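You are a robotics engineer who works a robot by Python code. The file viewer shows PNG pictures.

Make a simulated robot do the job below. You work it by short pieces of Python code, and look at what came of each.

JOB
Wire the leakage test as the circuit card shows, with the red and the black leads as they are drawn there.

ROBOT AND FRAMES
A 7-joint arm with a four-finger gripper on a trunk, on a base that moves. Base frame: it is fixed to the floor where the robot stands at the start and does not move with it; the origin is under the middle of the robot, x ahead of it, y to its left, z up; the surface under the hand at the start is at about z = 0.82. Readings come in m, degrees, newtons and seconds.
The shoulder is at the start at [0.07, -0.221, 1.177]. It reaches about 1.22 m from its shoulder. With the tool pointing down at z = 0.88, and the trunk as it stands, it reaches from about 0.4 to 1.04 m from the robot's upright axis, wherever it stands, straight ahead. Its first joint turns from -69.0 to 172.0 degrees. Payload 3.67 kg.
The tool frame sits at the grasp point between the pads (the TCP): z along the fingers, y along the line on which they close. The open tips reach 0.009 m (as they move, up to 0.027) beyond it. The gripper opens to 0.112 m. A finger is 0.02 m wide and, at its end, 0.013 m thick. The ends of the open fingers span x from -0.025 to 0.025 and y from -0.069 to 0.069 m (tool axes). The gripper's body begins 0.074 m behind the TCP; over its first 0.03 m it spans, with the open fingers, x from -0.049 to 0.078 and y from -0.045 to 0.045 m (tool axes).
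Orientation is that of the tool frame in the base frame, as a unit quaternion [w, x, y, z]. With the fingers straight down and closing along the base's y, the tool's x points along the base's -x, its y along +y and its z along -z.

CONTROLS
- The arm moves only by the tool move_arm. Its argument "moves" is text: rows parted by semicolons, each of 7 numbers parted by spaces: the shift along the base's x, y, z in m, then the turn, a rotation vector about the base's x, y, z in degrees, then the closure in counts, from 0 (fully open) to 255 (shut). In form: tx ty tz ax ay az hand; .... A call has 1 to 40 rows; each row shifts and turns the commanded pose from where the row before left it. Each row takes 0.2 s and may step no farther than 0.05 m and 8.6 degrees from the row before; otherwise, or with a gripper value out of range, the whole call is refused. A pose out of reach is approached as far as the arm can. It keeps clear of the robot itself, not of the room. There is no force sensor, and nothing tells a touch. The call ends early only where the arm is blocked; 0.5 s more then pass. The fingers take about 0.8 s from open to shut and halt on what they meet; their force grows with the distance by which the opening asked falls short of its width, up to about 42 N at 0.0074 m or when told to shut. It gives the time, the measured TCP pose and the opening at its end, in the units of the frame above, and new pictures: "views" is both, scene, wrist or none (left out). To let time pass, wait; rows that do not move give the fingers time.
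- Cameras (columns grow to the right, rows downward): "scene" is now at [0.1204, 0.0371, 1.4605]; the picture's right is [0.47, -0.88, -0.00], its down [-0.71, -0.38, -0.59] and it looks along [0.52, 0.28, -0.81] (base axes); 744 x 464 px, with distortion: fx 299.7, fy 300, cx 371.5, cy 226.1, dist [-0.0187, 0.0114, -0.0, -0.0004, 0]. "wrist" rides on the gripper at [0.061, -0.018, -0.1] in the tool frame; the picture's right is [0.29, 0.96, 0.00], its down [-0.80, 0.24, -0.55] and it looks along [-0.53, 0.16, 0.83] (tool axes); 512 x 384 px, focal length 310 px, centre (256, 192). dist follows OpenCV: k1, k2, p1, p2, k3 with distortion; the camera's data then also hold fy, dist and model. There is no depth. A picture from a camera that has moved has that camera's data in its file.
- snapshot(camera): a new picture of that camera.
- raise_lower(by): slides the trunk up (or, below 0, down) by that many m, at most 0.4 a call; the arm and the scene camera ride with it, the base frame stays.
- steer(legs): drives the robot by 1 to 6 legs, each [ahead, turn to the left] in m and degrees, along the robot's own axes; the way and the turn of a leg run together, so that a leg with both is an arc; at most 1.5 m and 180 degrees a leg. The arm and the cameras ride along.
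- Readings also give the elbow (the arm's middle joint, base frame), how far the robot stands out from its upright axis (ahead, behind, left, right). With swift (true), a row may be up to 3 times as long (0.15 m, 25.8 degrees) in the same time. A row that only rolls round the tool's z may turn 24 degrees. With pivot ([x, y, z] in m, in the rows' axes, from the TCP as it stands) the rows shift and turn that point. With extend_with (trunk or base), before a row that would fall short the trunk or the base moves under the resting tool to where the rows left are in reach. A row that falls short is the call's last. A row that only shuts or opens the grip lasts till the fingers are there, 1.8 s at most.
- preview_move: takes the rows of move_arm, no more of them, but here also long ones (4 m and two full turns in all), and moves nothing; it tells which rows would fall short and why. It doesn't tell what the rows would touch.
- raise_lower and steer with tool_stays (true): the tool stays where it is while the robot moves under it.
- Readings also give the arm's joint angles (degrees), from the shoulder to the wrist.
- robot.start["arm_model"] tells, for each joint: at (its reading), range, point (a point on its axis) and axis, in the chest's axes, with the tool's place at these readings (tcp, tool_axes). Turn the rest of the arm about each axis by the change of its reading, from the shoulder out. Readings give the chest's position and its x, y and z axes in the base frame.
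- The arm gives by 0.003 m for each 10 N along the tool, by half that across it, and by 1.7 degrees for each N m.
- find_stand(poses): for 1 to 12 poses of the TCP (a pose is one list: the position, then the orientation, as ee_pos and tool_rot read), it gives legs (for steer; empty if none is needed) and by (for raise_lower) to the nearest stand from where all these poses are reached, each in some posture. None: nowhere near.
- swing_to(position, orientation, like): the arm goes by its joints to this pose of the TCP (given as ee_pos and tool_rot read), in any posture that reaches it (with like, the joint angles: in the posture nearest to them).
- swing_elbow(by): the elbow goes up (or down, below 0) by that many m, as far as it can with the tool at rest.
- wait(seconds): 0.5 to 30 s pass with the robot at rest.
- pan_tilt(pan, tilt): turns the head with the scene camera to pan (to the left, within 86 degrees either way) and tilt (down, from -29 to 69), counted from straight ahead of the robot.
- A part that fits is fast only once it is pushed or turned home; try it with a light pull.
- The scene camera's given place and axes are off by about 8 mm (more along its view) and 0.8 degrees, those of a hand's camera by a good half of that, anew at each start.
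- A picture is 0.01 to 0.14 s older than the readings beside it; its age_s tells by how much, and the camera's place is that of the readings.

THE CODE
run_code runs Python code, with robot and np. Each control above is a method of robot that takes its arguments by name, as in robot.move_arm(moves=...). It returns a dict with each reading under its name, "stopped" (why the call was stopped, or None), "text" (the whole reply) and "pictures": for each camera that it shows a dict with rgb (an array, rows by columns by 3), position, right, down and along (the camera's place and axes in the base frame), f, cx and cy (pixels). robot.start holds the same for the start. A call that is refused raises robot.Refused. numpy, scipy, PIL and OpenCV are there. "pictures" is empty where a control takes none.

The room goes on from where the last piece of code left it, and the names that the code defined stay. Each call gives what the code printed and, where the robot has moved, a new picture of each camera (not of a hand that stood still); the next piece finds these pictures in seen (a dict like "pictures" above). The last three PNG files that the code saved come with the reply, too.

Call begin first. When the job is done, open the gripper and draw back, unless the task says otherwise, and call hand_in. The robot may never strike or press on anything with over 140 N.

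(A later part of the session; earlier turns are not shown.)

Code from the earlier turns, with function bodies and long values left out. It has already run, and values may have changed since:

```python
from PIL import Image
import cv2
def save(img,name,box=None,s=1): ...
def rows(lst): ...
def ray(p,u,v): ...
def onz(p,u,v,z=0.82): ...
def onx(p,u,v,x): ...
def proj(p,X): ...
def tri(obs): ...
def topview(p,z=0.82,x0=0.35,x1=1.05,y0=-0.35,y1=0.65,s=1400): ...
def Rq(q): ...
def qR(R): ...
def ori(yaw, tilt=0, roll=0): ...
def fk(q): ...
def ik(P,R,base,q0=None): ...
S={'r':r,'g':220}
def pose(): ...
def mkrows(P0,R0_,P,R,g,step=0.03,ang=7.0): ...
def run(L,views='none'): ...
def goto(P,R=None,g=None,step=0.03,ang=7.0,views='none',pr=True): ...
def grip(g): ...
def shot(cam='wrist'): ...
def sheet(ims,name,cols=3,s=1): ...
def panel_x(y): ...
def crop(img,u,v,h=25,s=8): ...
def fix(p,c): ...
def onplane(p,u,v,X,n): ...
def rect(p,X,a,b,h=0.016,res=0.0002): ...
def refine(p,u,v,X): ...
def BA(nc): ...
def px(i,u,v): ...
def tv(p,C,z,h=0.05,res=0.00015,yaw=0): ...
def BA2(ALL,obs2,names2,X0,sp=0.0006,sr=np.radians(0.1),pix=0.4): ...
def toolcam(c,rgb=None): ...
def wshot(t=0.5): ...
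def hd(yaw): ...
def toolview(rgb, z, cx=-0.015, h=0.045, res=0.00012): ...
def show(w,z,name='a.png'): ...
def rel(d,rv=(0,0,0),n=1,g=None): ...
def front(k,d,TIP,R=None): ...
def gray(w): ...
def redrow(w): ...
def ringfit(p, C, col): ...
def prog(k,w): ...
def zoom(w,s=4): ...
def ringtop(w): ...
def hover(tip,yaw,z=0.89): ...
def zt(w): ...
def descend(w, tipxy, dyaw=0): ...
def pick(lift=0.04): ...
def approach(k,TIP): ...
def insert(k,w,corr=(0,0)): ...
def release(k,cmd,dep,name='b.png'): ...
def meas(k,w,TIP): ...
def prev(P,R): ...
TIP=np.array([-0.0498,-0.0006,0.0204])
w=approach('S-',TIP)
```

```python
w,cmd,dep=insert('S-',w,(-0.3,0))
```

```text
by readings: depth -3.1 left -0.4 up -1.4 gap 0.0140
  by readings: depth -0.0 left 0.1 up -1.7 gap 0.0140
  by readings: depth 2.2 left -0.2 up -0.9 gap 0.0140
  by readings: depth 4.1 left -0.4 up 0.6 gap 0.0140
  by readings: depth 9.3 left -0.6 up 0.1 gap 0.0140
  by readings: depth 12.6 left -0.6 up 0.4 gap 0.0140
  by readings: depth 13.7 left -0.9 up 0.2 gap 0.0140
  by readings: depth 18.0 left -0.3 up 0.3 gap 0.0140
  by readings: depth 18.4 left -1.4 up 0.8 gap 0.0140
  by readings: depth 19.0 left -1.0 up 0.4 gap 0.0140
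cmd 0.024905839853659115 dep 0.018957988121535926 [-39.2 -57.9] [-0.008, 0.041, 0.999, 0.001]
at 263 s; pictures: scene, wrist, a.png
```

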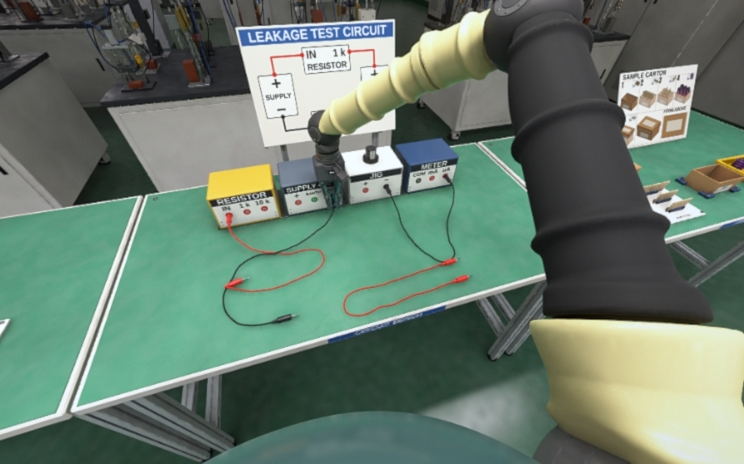

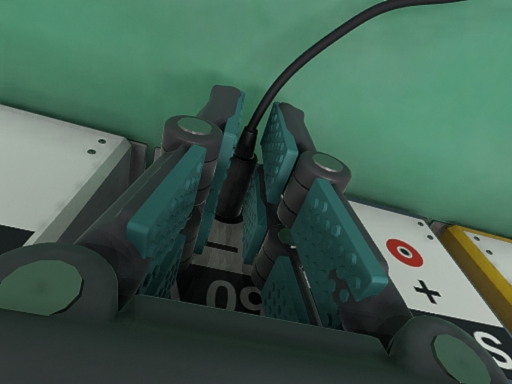

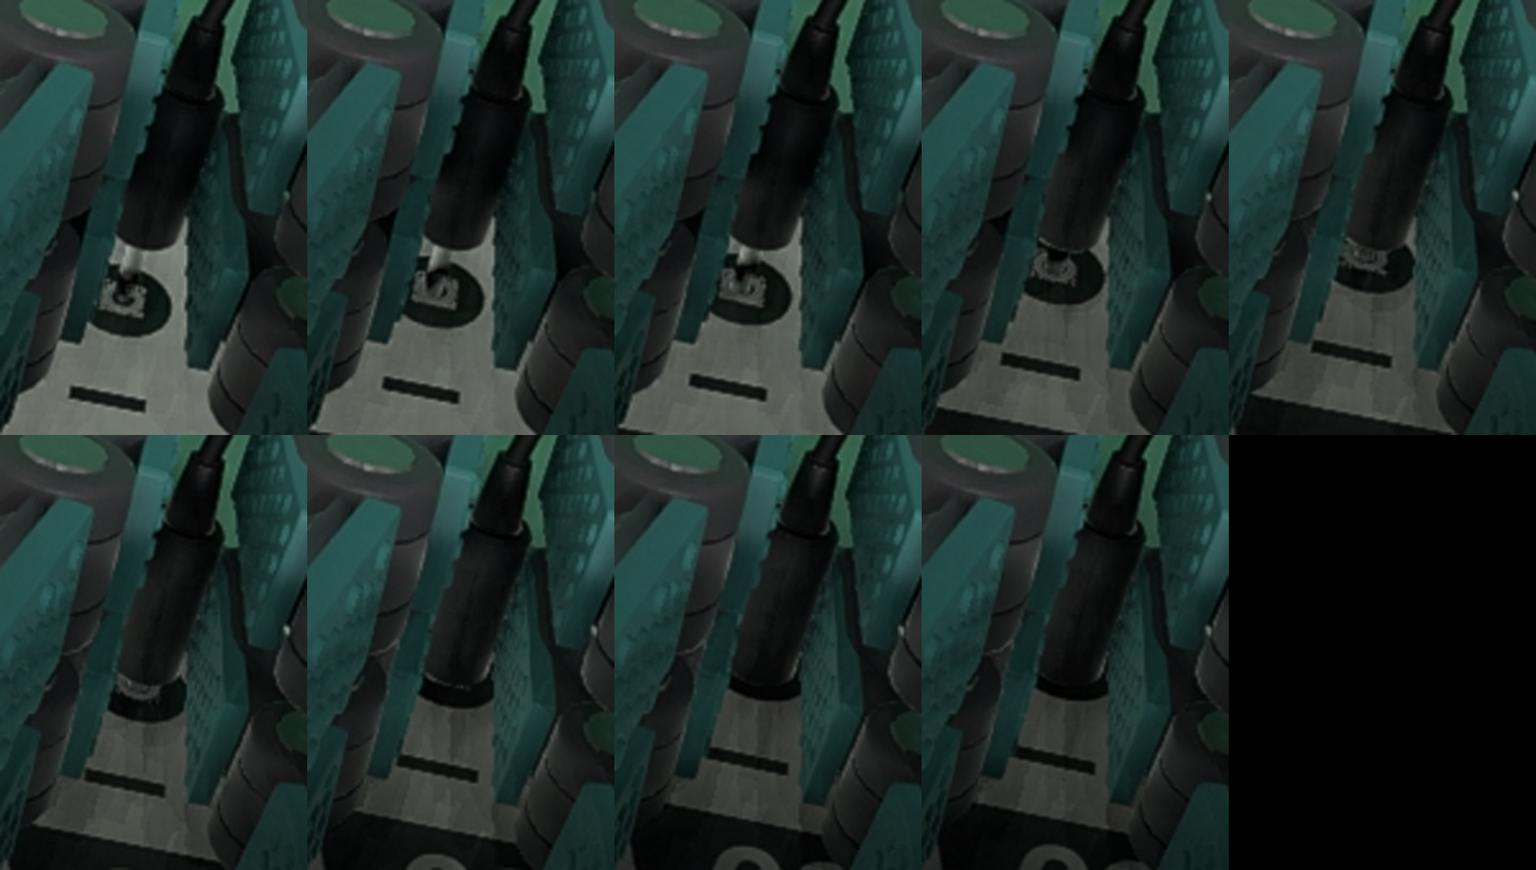

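```python
release('S-',cmd,dep)
goto([0.78,0.35,0.97],ori(-40),g=0)
goto([0.74,0.50,0.93],ori(-70))
w=wshot();save(w['rgb'],'a.png',None,2.5)
save(tv(w,(0.73,0.46),0.824,h=0.1,res=0.0002),'c.png')
```

```text
by readings: depth 18.9 left -1.4 up 0.3 gap 0.0140
pull [-39.8 -58.4] [0.0, 0.04, 0.999, 0.003]
  by readings: depth 18.9 left -0.9 up 0.6 gap 0.0140
gap 0.0311
at [0.7808 0.3486 0.9706] err [ 0.8 -1.4  0.6] [0.04 0.11 0.38] gap 0.1118 q [133.8, 4.6, 35.6, 104.7, -41.4, -44.7, 88.8]
at [0.74   0.5016 0.9298] err [ 0.   1.6 -0.2] [-0.28  0.2  -0.21] gap 0.1118 q [135.0, -13.9, 36.4, 101.2, -27.5, -38.1, 121.5]
at 273 s; pictures: scene, wrist, b.png, a.png, c.png
```

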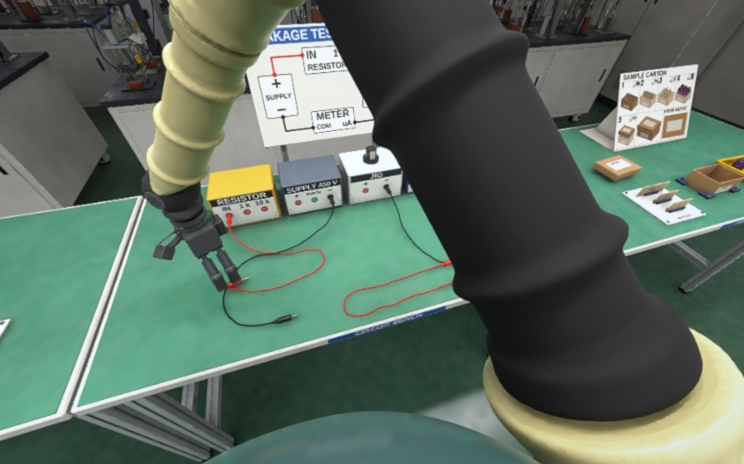

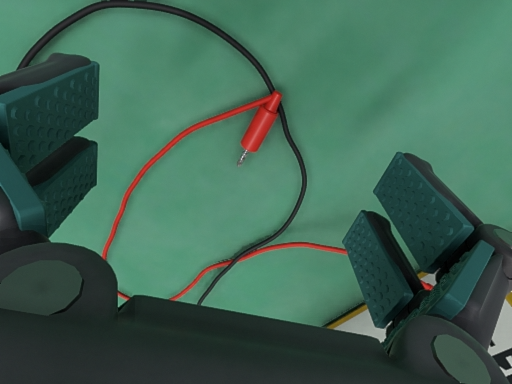

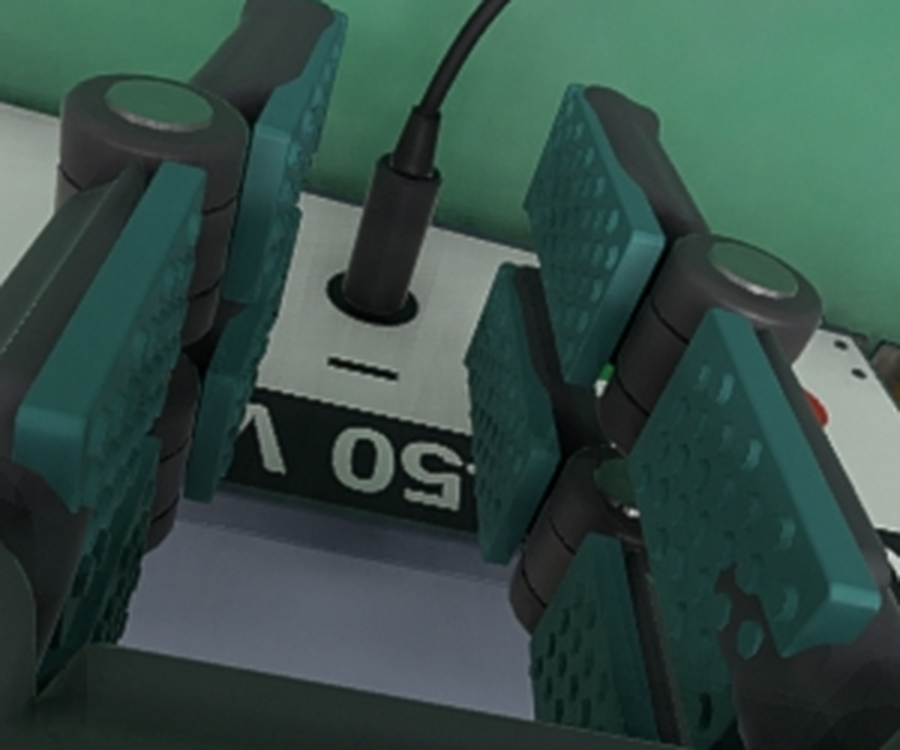

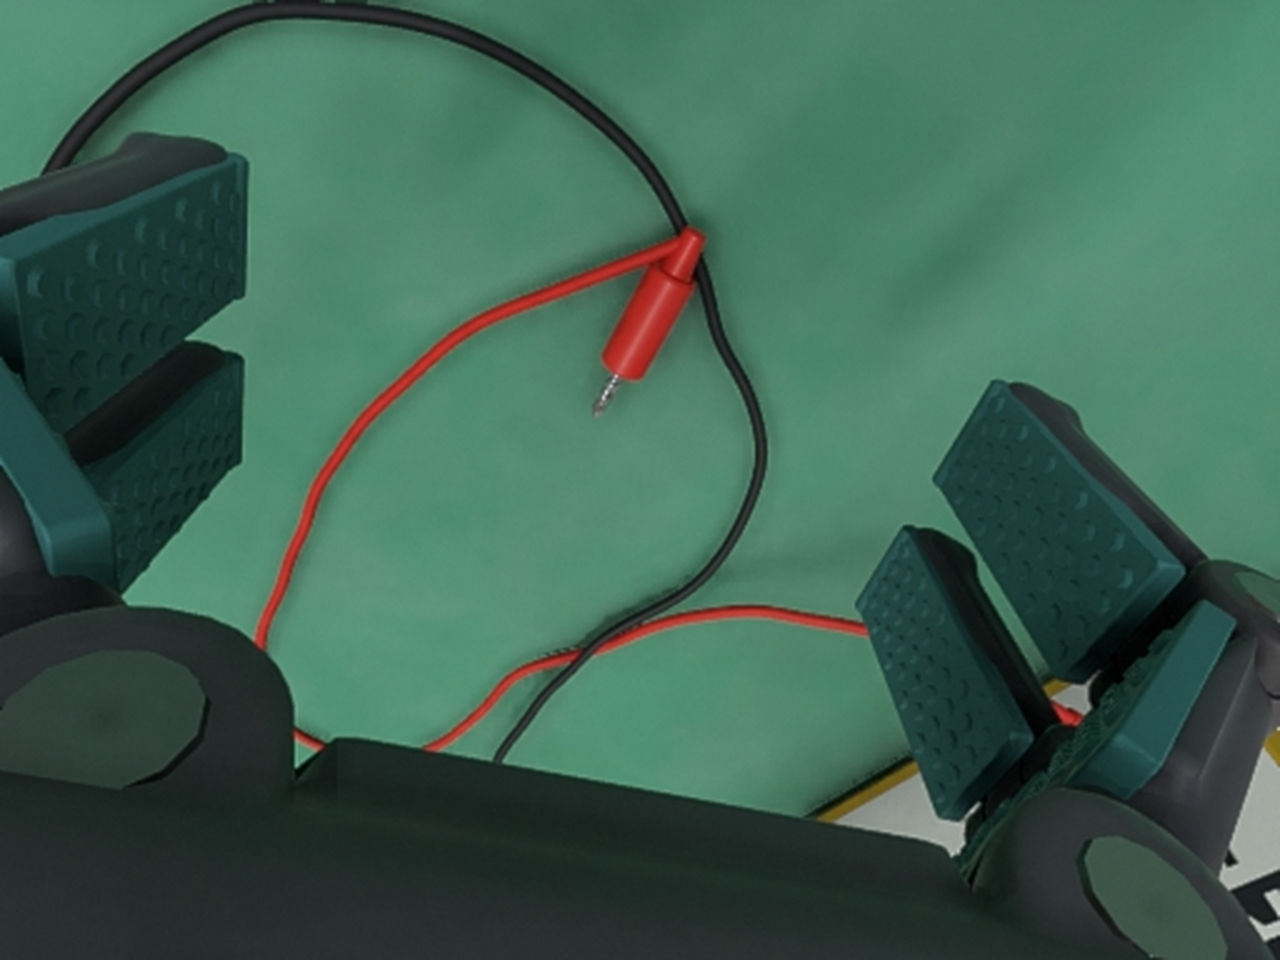

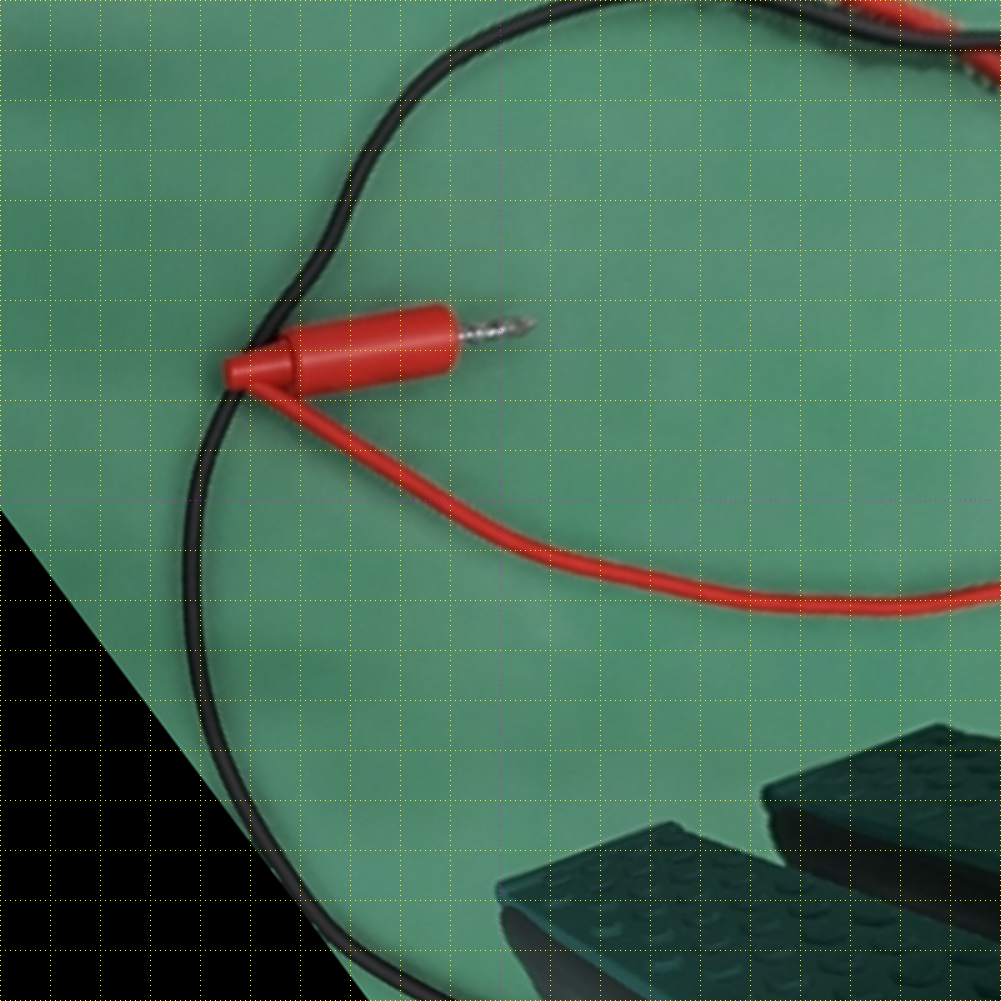

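```python
wA=w
goto([0.735,0.49,0.885],ori(-5,20));wB=wshot()
goto([0.76,0.49,0.885],ori(60,20));wC=wshot()
sheet([cv2.resize(x['rgb'][40:290,110:400],None,fx=2.7,fy=2.7,interpolation=cv2.INTER_CUBIC) for x in (wB,wC)],'a.png',2)
```

```text
at [0.7359 0.488  0.8845] err [ 0.9 -2.  -0.5] [-0.05  0.4   0.1 ] gap 0.1118 q [132.0, -12.9, 39.4, 111.3, -83.3, -31.2, 108.4]
at [0.762  0.4898 0.8862] err [ 2.  -0.2  1.2] [ 0.11  0.14 -0.18] gap 0.1118 q [119.6, 5.5, 46.9, 108.2, -76.8, -27.7, 23.4]
at 279 s; pictures: scene, wrist, a.png
```

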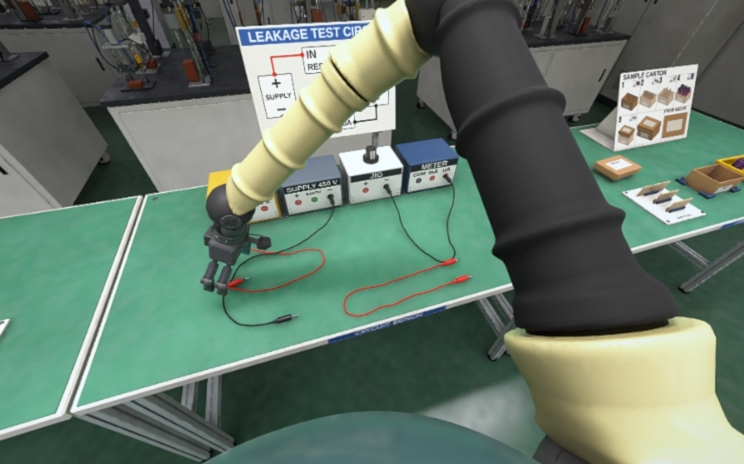

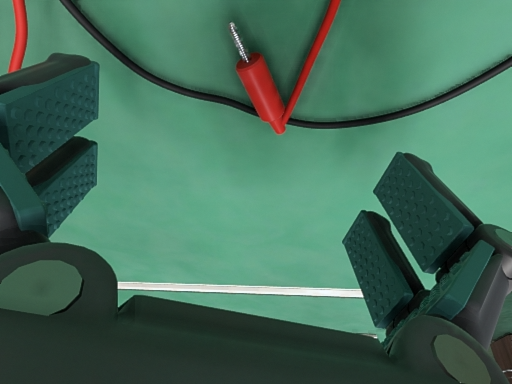

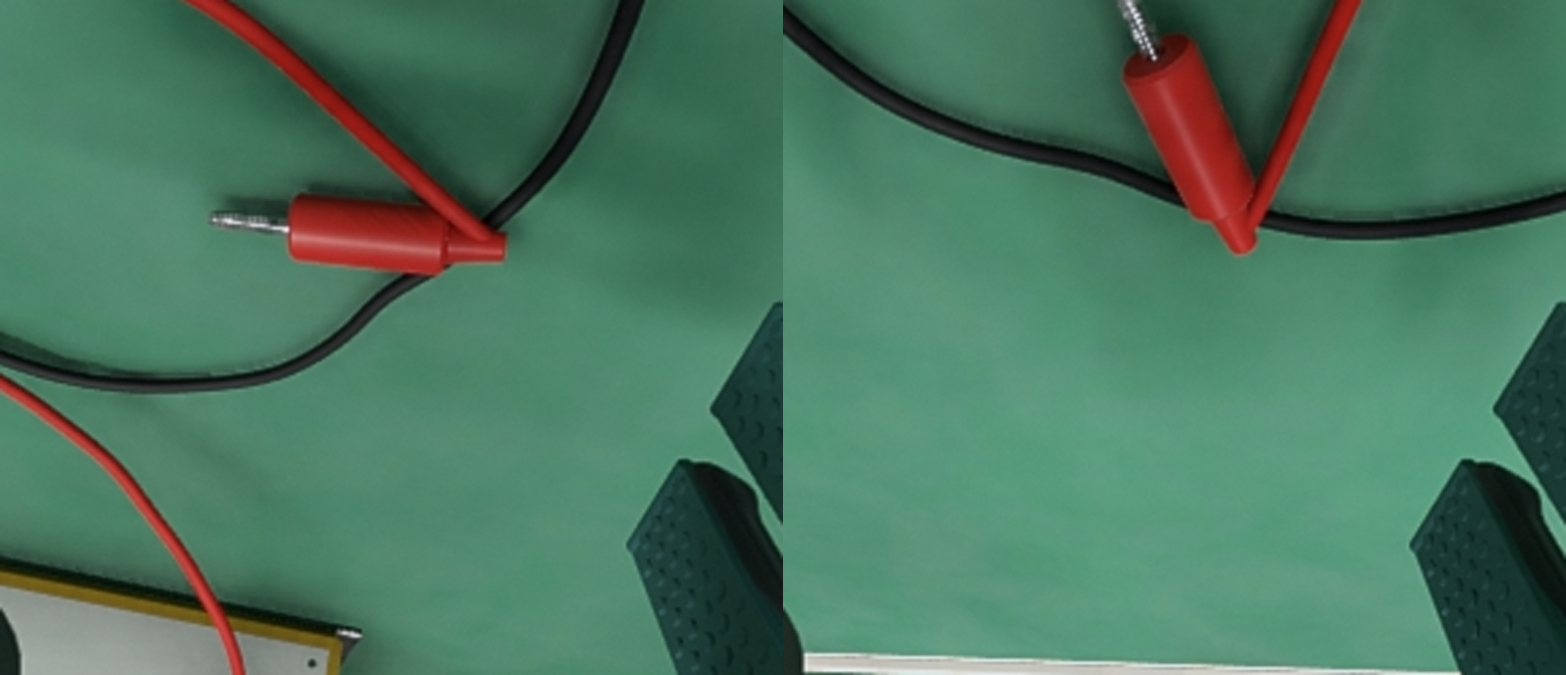

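```python
goto([0.73,0.45,0.92],ori(72),g=187)
goto([0.713,0.425,0.87],ori(78))
w=wshot();show(w,zt(w)-0.8225)
```

```text
at [0.7291 0.4508 0.9194] err [-0.9  0.8 -0.6] [0.44 0.18 0.43] gap 0.0295 q [120.6, 5.7, 51.9, 106.2, -63.4, -52.0, 1.5]
at [0.7126 0.4264 0.8708] err [-0.4  1.4  0.8] [-0.16  0.02 -0.18] gap 0.0295 q [118.7, 6.1, 48.3, 109.4, -68.7, -47.9, -0.4]
at 283 s; pictures: scene, wrist, a.png
```

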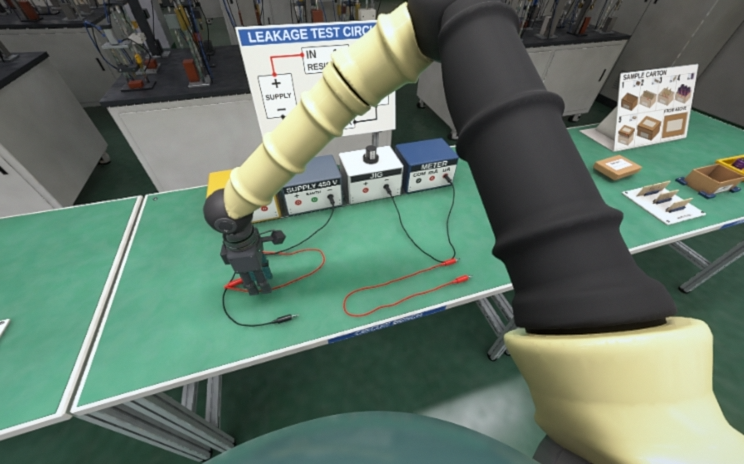

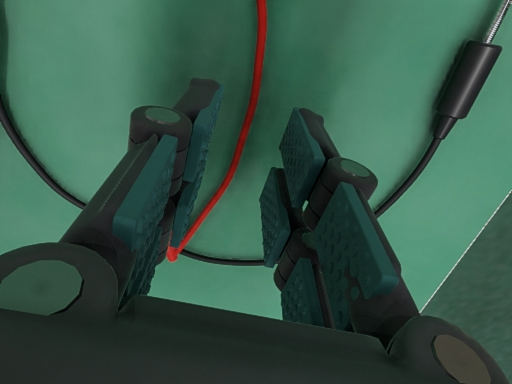

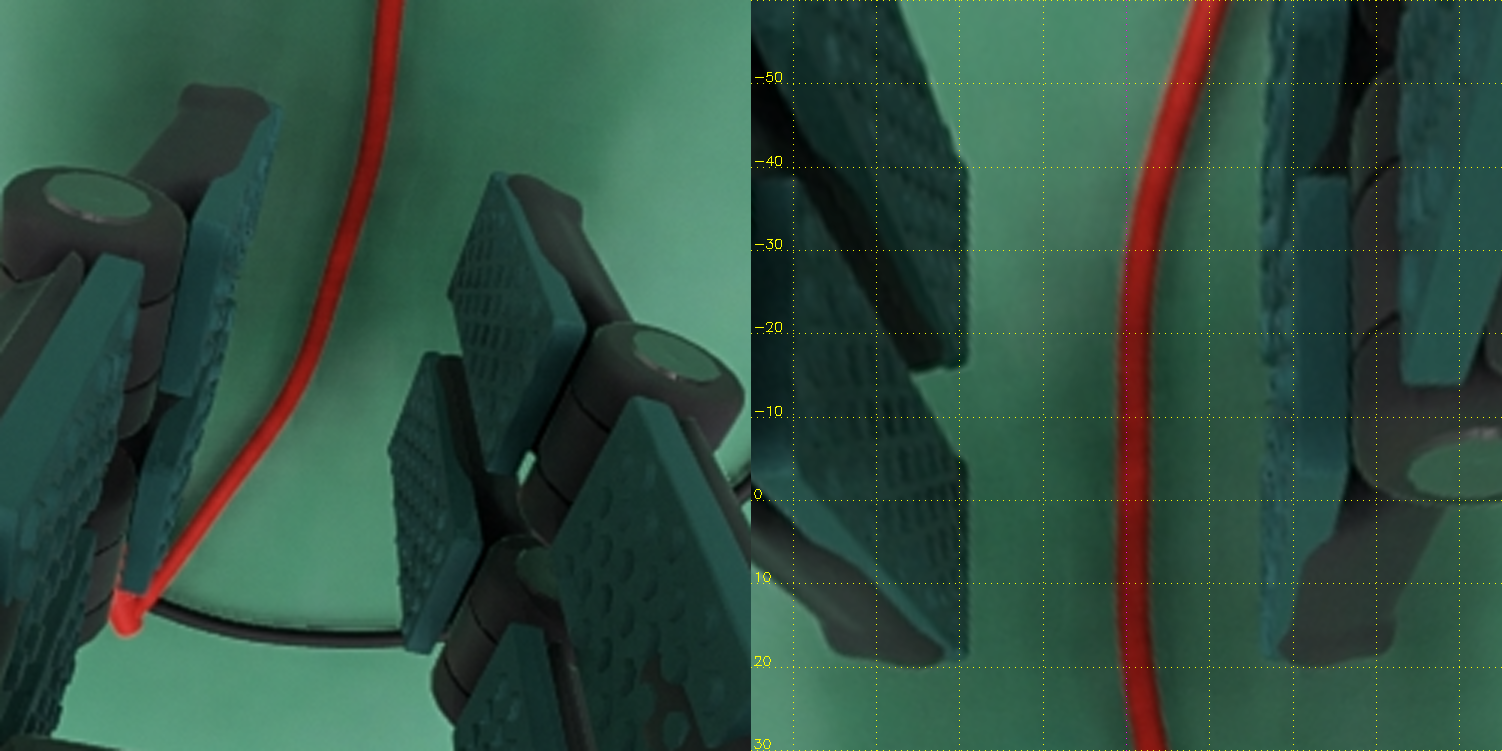

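```python
rel([0,0,0.852-zt(w)],n=3);w=wshot()
rel([0,0,0.8462-zt(w)]);w=wshot();print(zt(w))
grip(215);rel([0,0,-0.0007]);grip(255);w=wshot();print(zt(w))
rel([0,0,0.04],n=5);w=wshot();print(S['r']['finger_gap'])
r=robot.pan_tilt(pan=10,tilt=45)
save(r['pictures']['scene']['rgb'],'a.png',(250,130,500,330),5)
```

```text
0.8468241185065903
gap 0.017
gap 0.0029
0.8460976319990089
0.0035
at 291 s; pictures: scene, wrist, a.png
```

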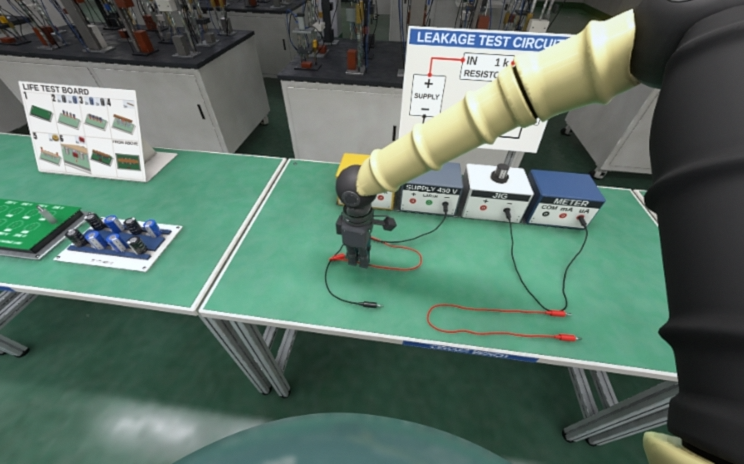

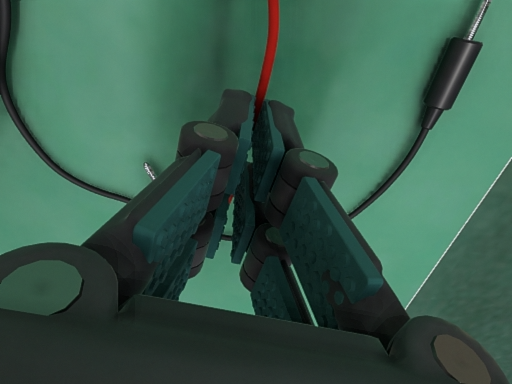

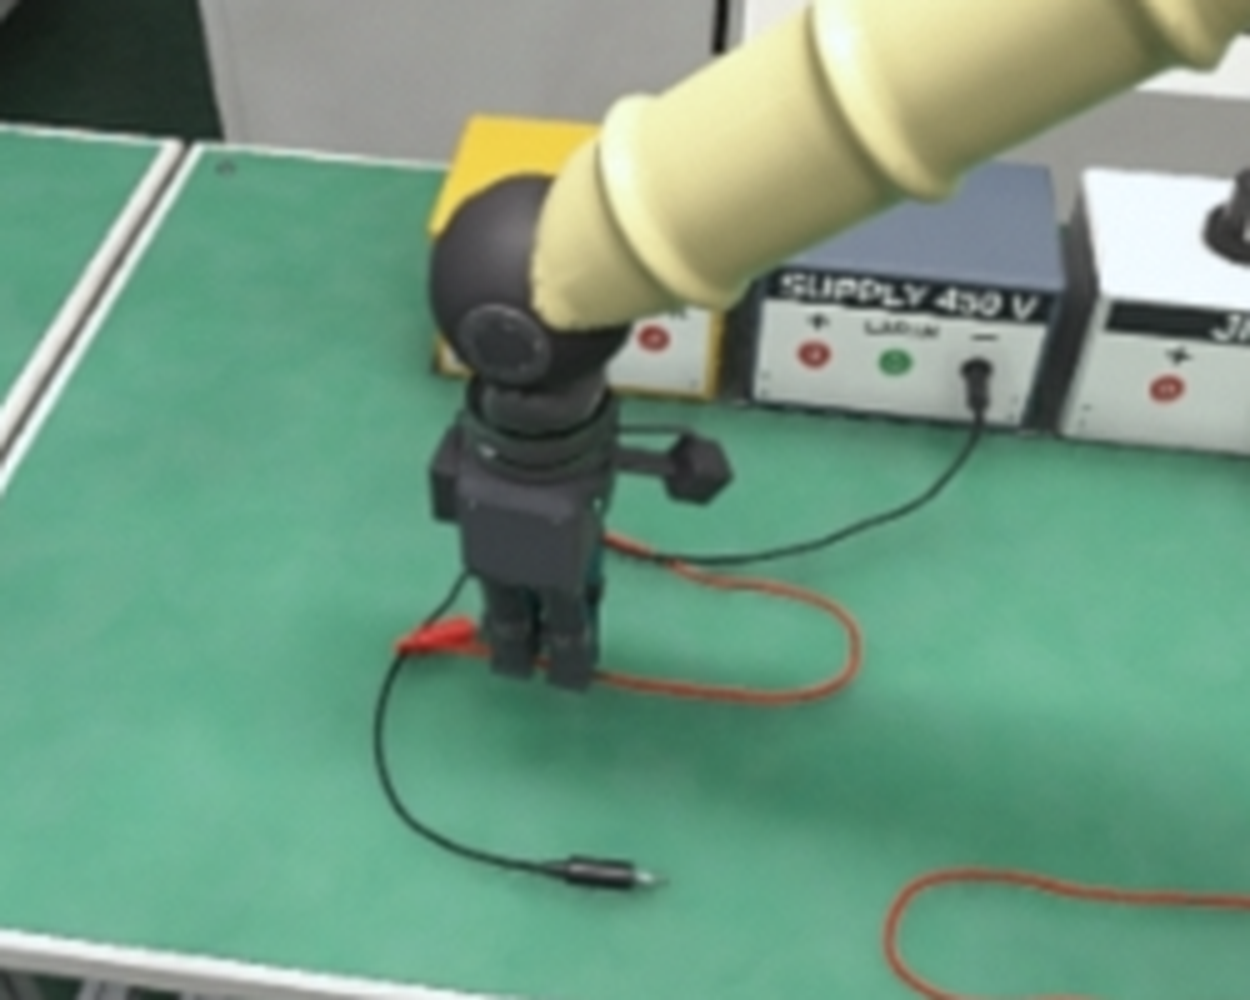

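```python
def sc(box=(250,130,500,330),s=3):
    p=shot('scene');S['sc']=p
    return np.array(Image.fromarray(p['rgb']).crop(box).resize(((box[2]-box[0])*s,(box[3]-box[1])*s),Image.LANCZOS))
rel([0.005,-0.01,0.05],n=6);wshot();a=sc()
rel([0.005,-0.01,0.05],n=6);w=wshot(1.0);b=sc();print(w['P'],S['r']['finger_gap'])
sheet([a,b],'a.png',2)
```

```text
[0.723  0.4051 0.9844] 0.0035
at 296 s; pictures: scene, wrist, a.png
```

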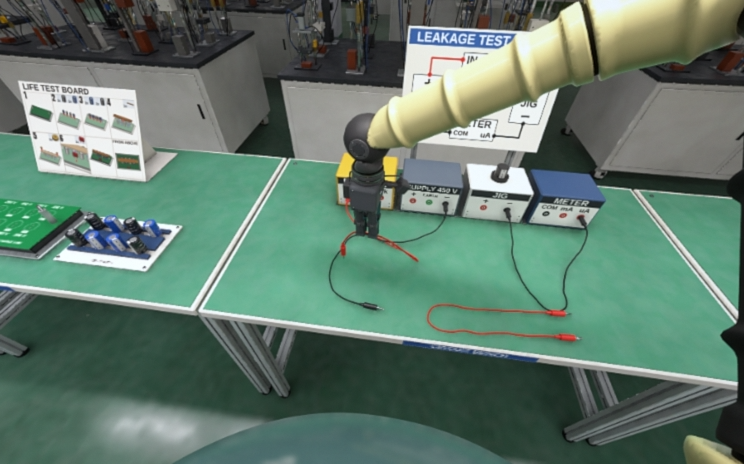

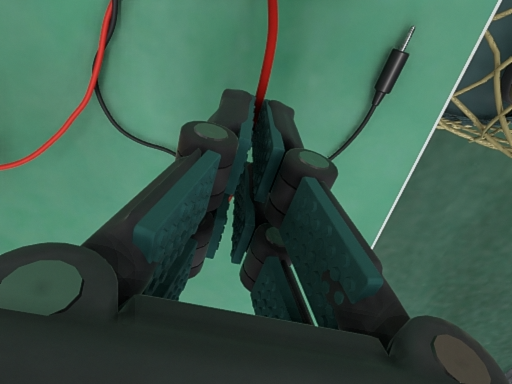

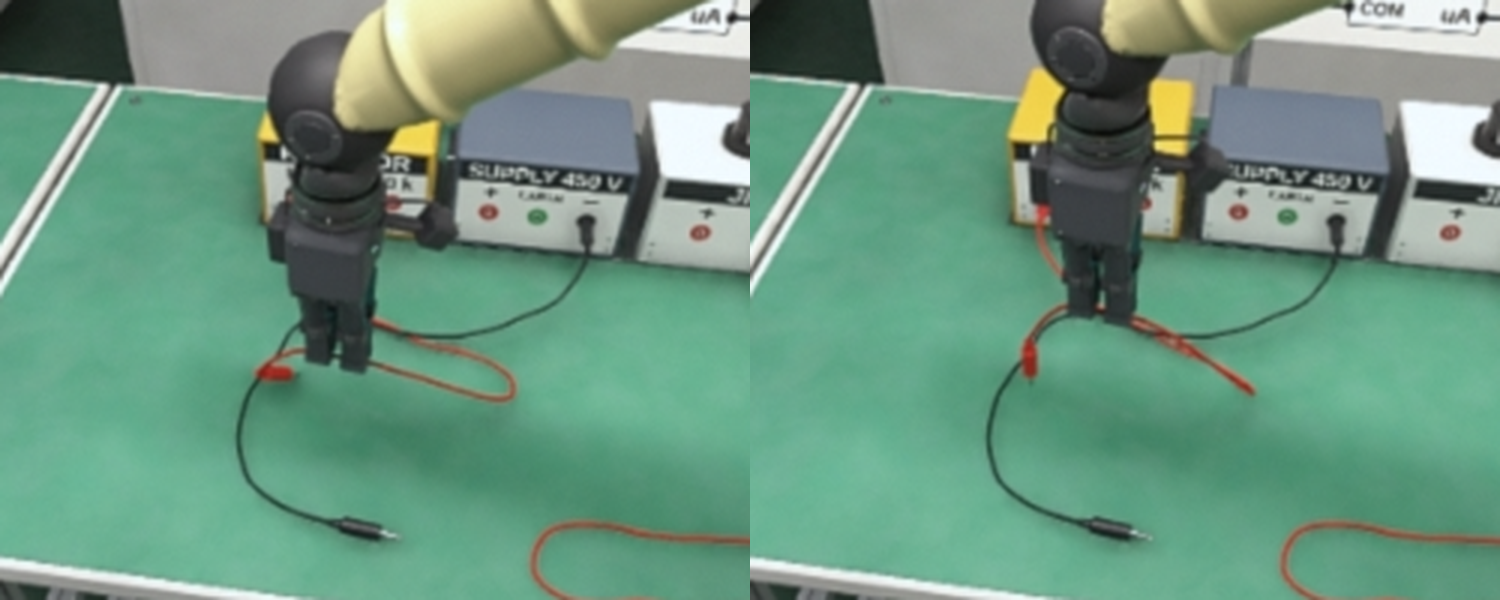

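```python
rel([0,0,-0.03],n=4);wshot();a=sc()
rel([-0.006,-0.03,-0.02],n=5);wshot();b=sc()
rel([-0.006,-0.03,-0.03],n=5);wshot();c=sc()
rel([-0.006,-0.03,-0.035],n=5);w=wshot();d_=sc();print(w['P'],S['r']['finger_gap'])
sheet([a,b,c,d_],'a.png',2)
```

```text
[0.7042 0.3141 0.8695] 0.0035
at 303 s; pictures: scene, wrist, a.png
```

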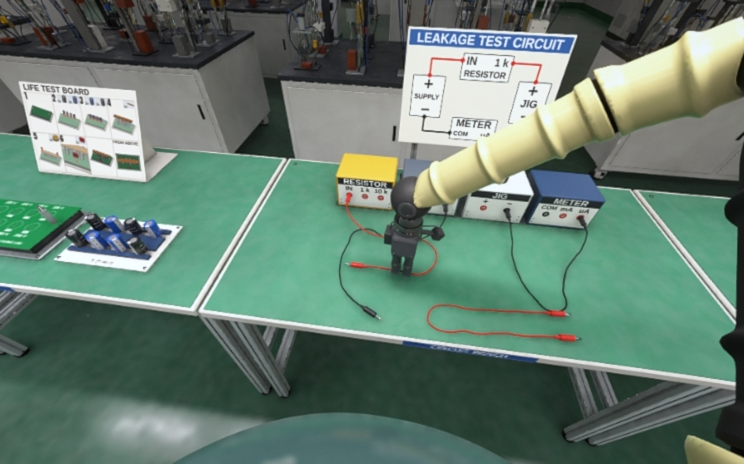

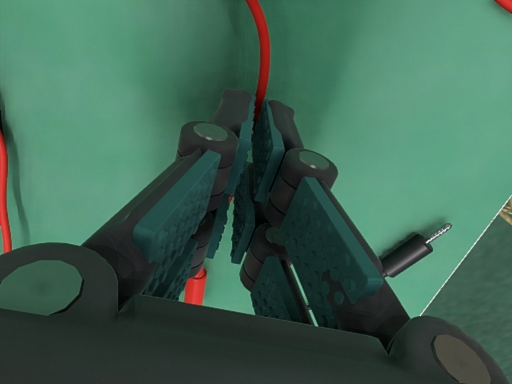

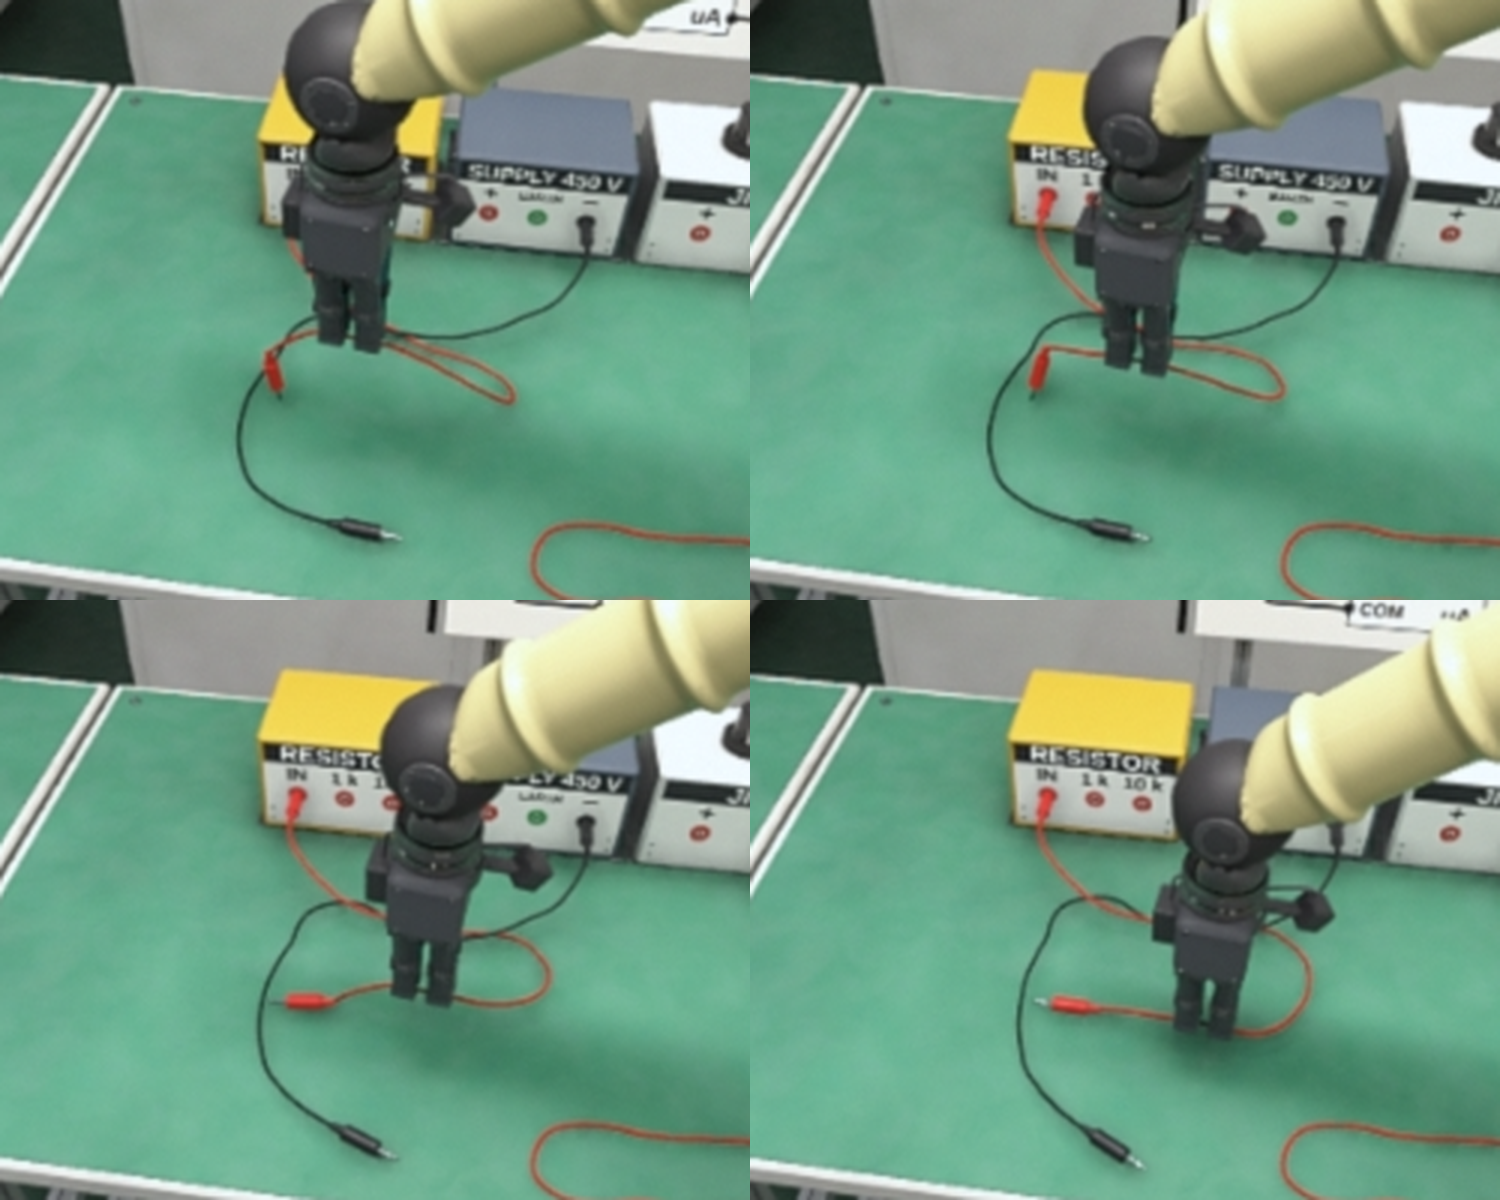

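```python
rel([0,0,-0.017],n=3);grip(187);rel([0,0,0.08],n=4)
goto([0.80,0.37,0.95],ori(0),g=0)
w=wshot();save(w['rgb'],'a.png',None,2.5)
p=shot('scene');save(topview(p,z=0.823,x0=0.5,x1=1.0,y0=-0.25,y1=0.65,s=1600),'b.png')
```

```text
gap 0.0305
at [0.7997 0.3716 0.9511] err [-0.3  1.6  1.1] [-0.34 -0.11  0.11] gap 0.1121 q [128.0, 5.4, 40.3, 100.9, -48.7, -48.2, 54.6]
at 310 s; pictures: scene, wrist, a.png, b.png
```

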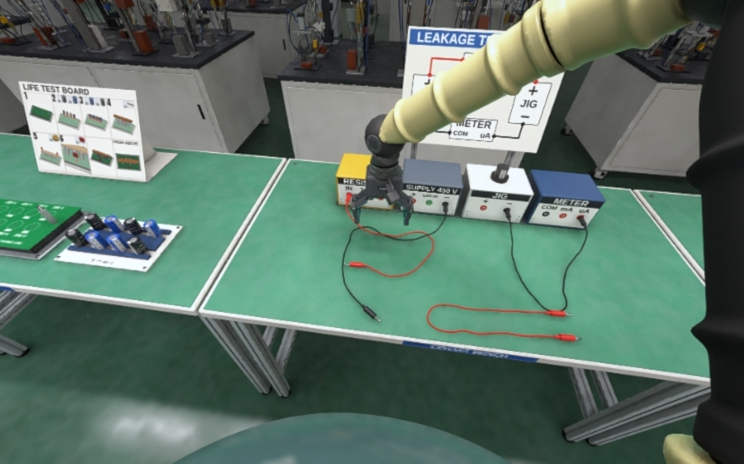

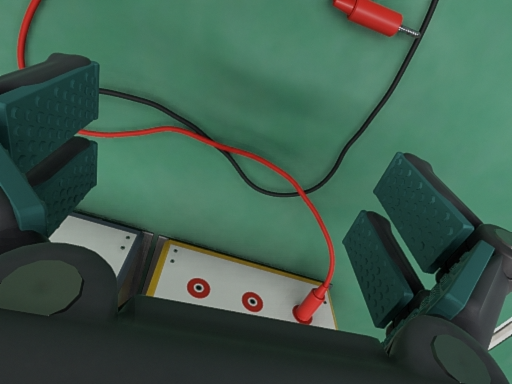

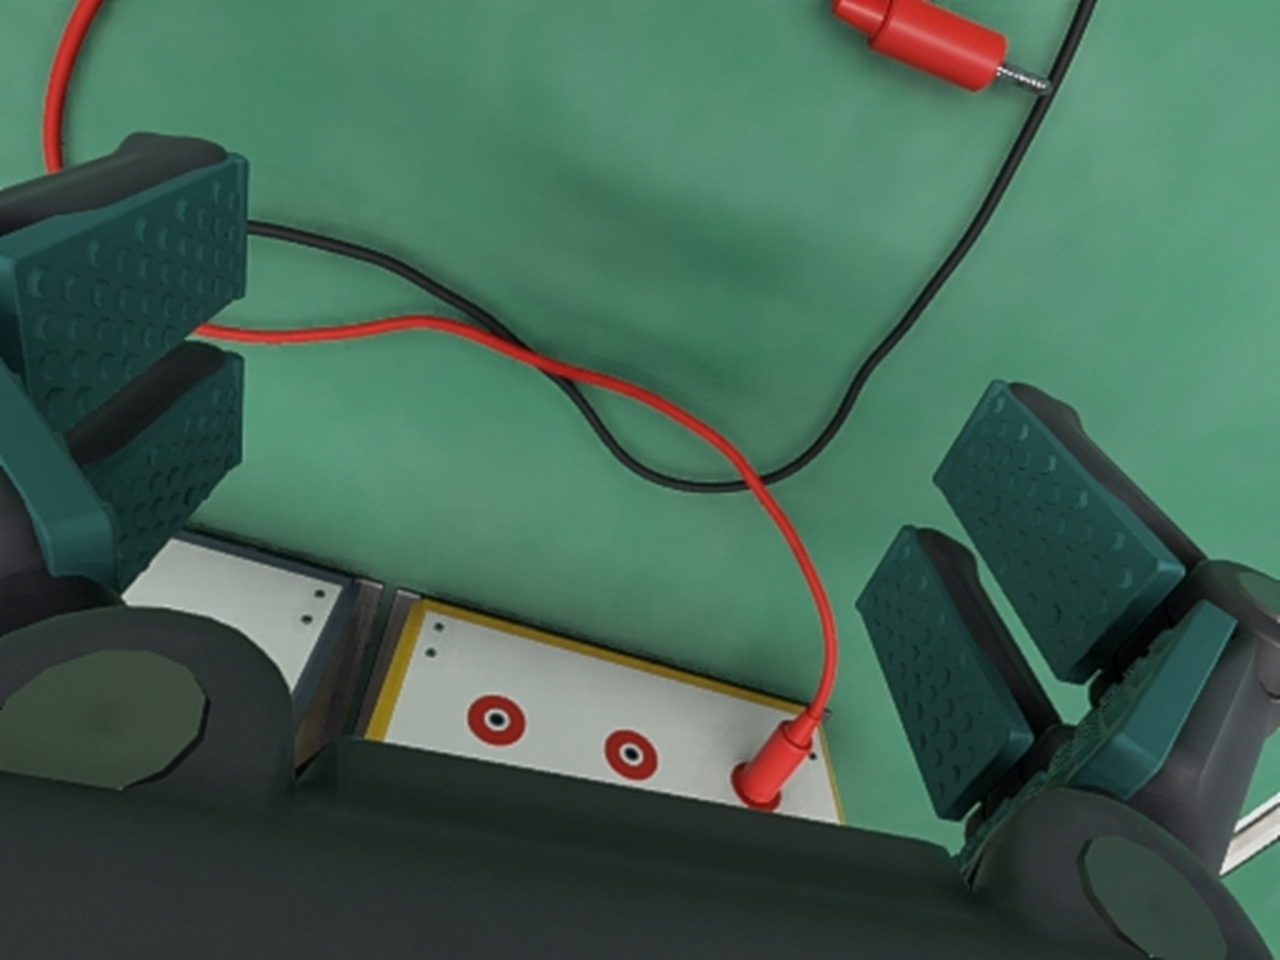

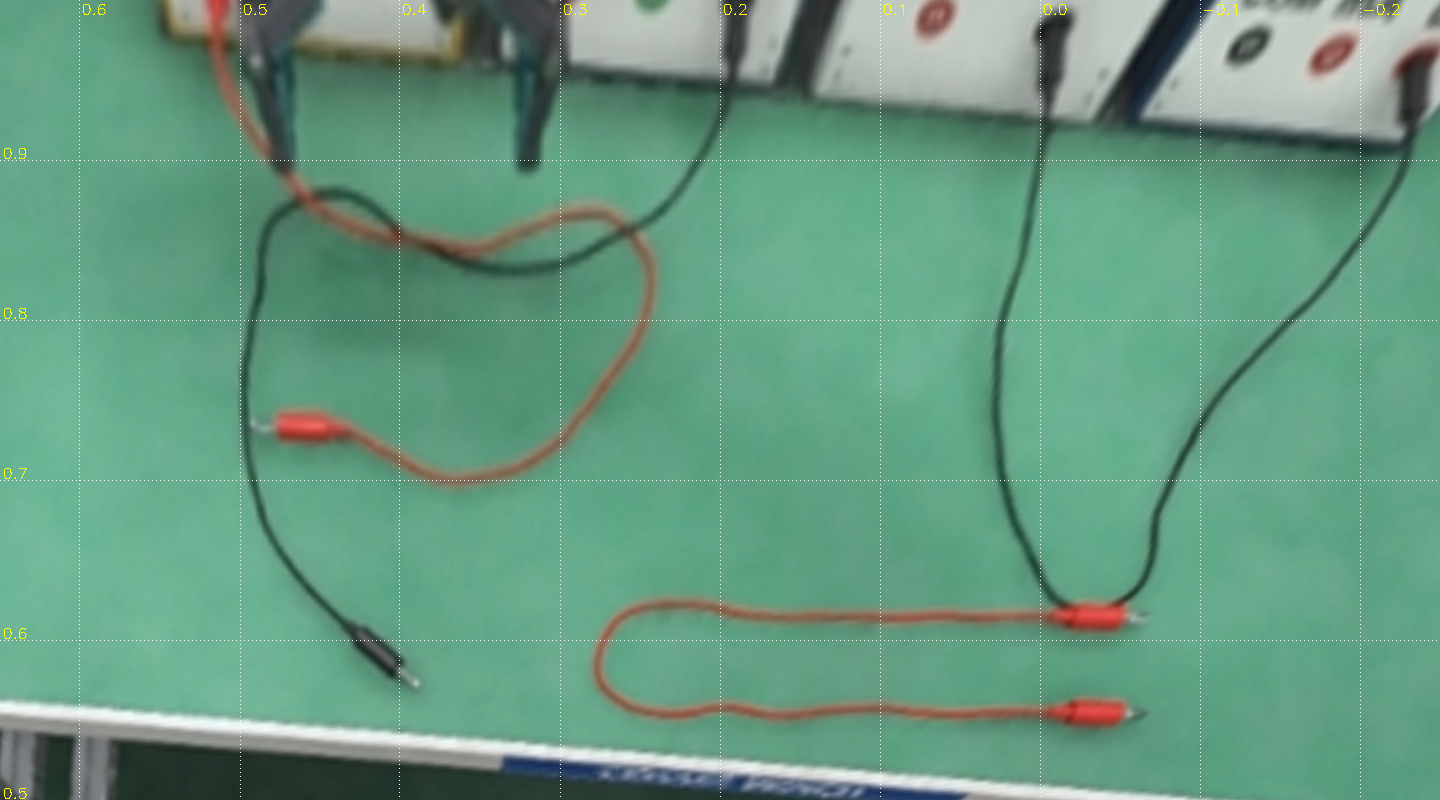

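```python
goto([0.68,0.42,0.95],ori(-85),g=165)
prev([0.598,0.405,0.89],ori(-135))
prev([0.598,0.405,0.847],ori(-135))
```

```text
at [0.6803 0.4204 0.9483] err [ 0.3  0.4 -1.7] [-0.15 -0.33 -0.22] gap 0.0393 q [144.9, -12.7, 30.9, 115.2, -17.4, -29.4, 126.0]
would fall short: row 1 (row 1: the arm would meet the robot's body; short by 0.022 m and 10.0 degrees; another posture of the arm reaches the last pose; with extend_with the robot looks for a place from which the rows are in reach)
would fall short: row 1 (row 1: the arm would meet the robot's body; short by 0.039 m and 15.0 degrees; another posture of the arm reaches the last pose; with extend_with the robot looks for a place from which the rows are in reach)
at 313 s; pictures: scene, wrist
```

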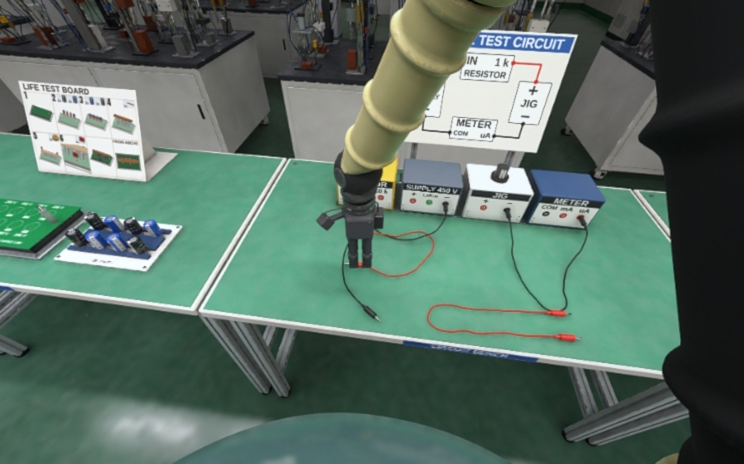

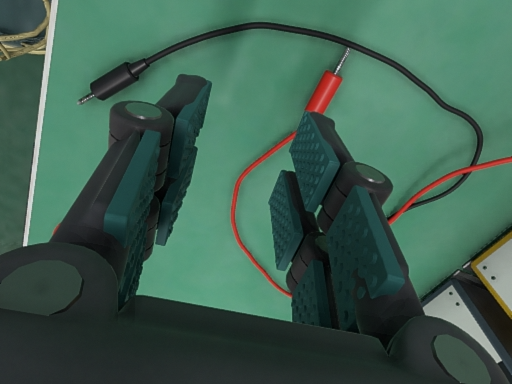

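```python
r=robot.raise_lower(by=0.15,tool_stays=True);S['r']=r;print(r['text'])
prev([0.598,0.405,0.89],ori(-135))
prev([0.598,0.405,0.847],ori(-135))
```

```text
t: 314.2
ee_pos: [0.6801, 0.4201, 0.9481]
tool_rot: [0.002, 0.676, 0.737, 0.0]
finger_gap: 0.0393
joint angles: [140.7, -14.8, 29.2, 114.8, -19.4, -25.1, 127.6]
elbow: [0.4958, 0.2724, 1.5909]
out of reach, approached as far as the arm can: row 1
trunk travel left (down, up): [-0.672, 0.168]
robot x, y, heading: [0.0955, 0.3861, -6.6]
stands out: [0.645, 0.28, 0.3, 0.303]
chest position: [0.0939, 0.3891, 1.2231]
chest axes: [[0.9934, -0.1149, -0.0003], [0.1149, 0.9934, 0.0], [0.0002, -0.0001, 1.0]]
head pan, tilt: [9.9, 45.0]
would fall short: row 1 (row 1: the arm would meet the robot's body; short by 0.034 m and 16.0 degrees; another posture of the arm reaches the last pose; with extend_with the robot looks for a place from which the rows are in reach)
would fall short: row 1 (row 1: the arm would meet the robot's body; short by 0.051 m and 20.0 degrees; another posture of the arm reaches the last pose; with extend_with the robot looks for a place from which the rows are in reach)
at 314 s; pictures: scene, wrist
```

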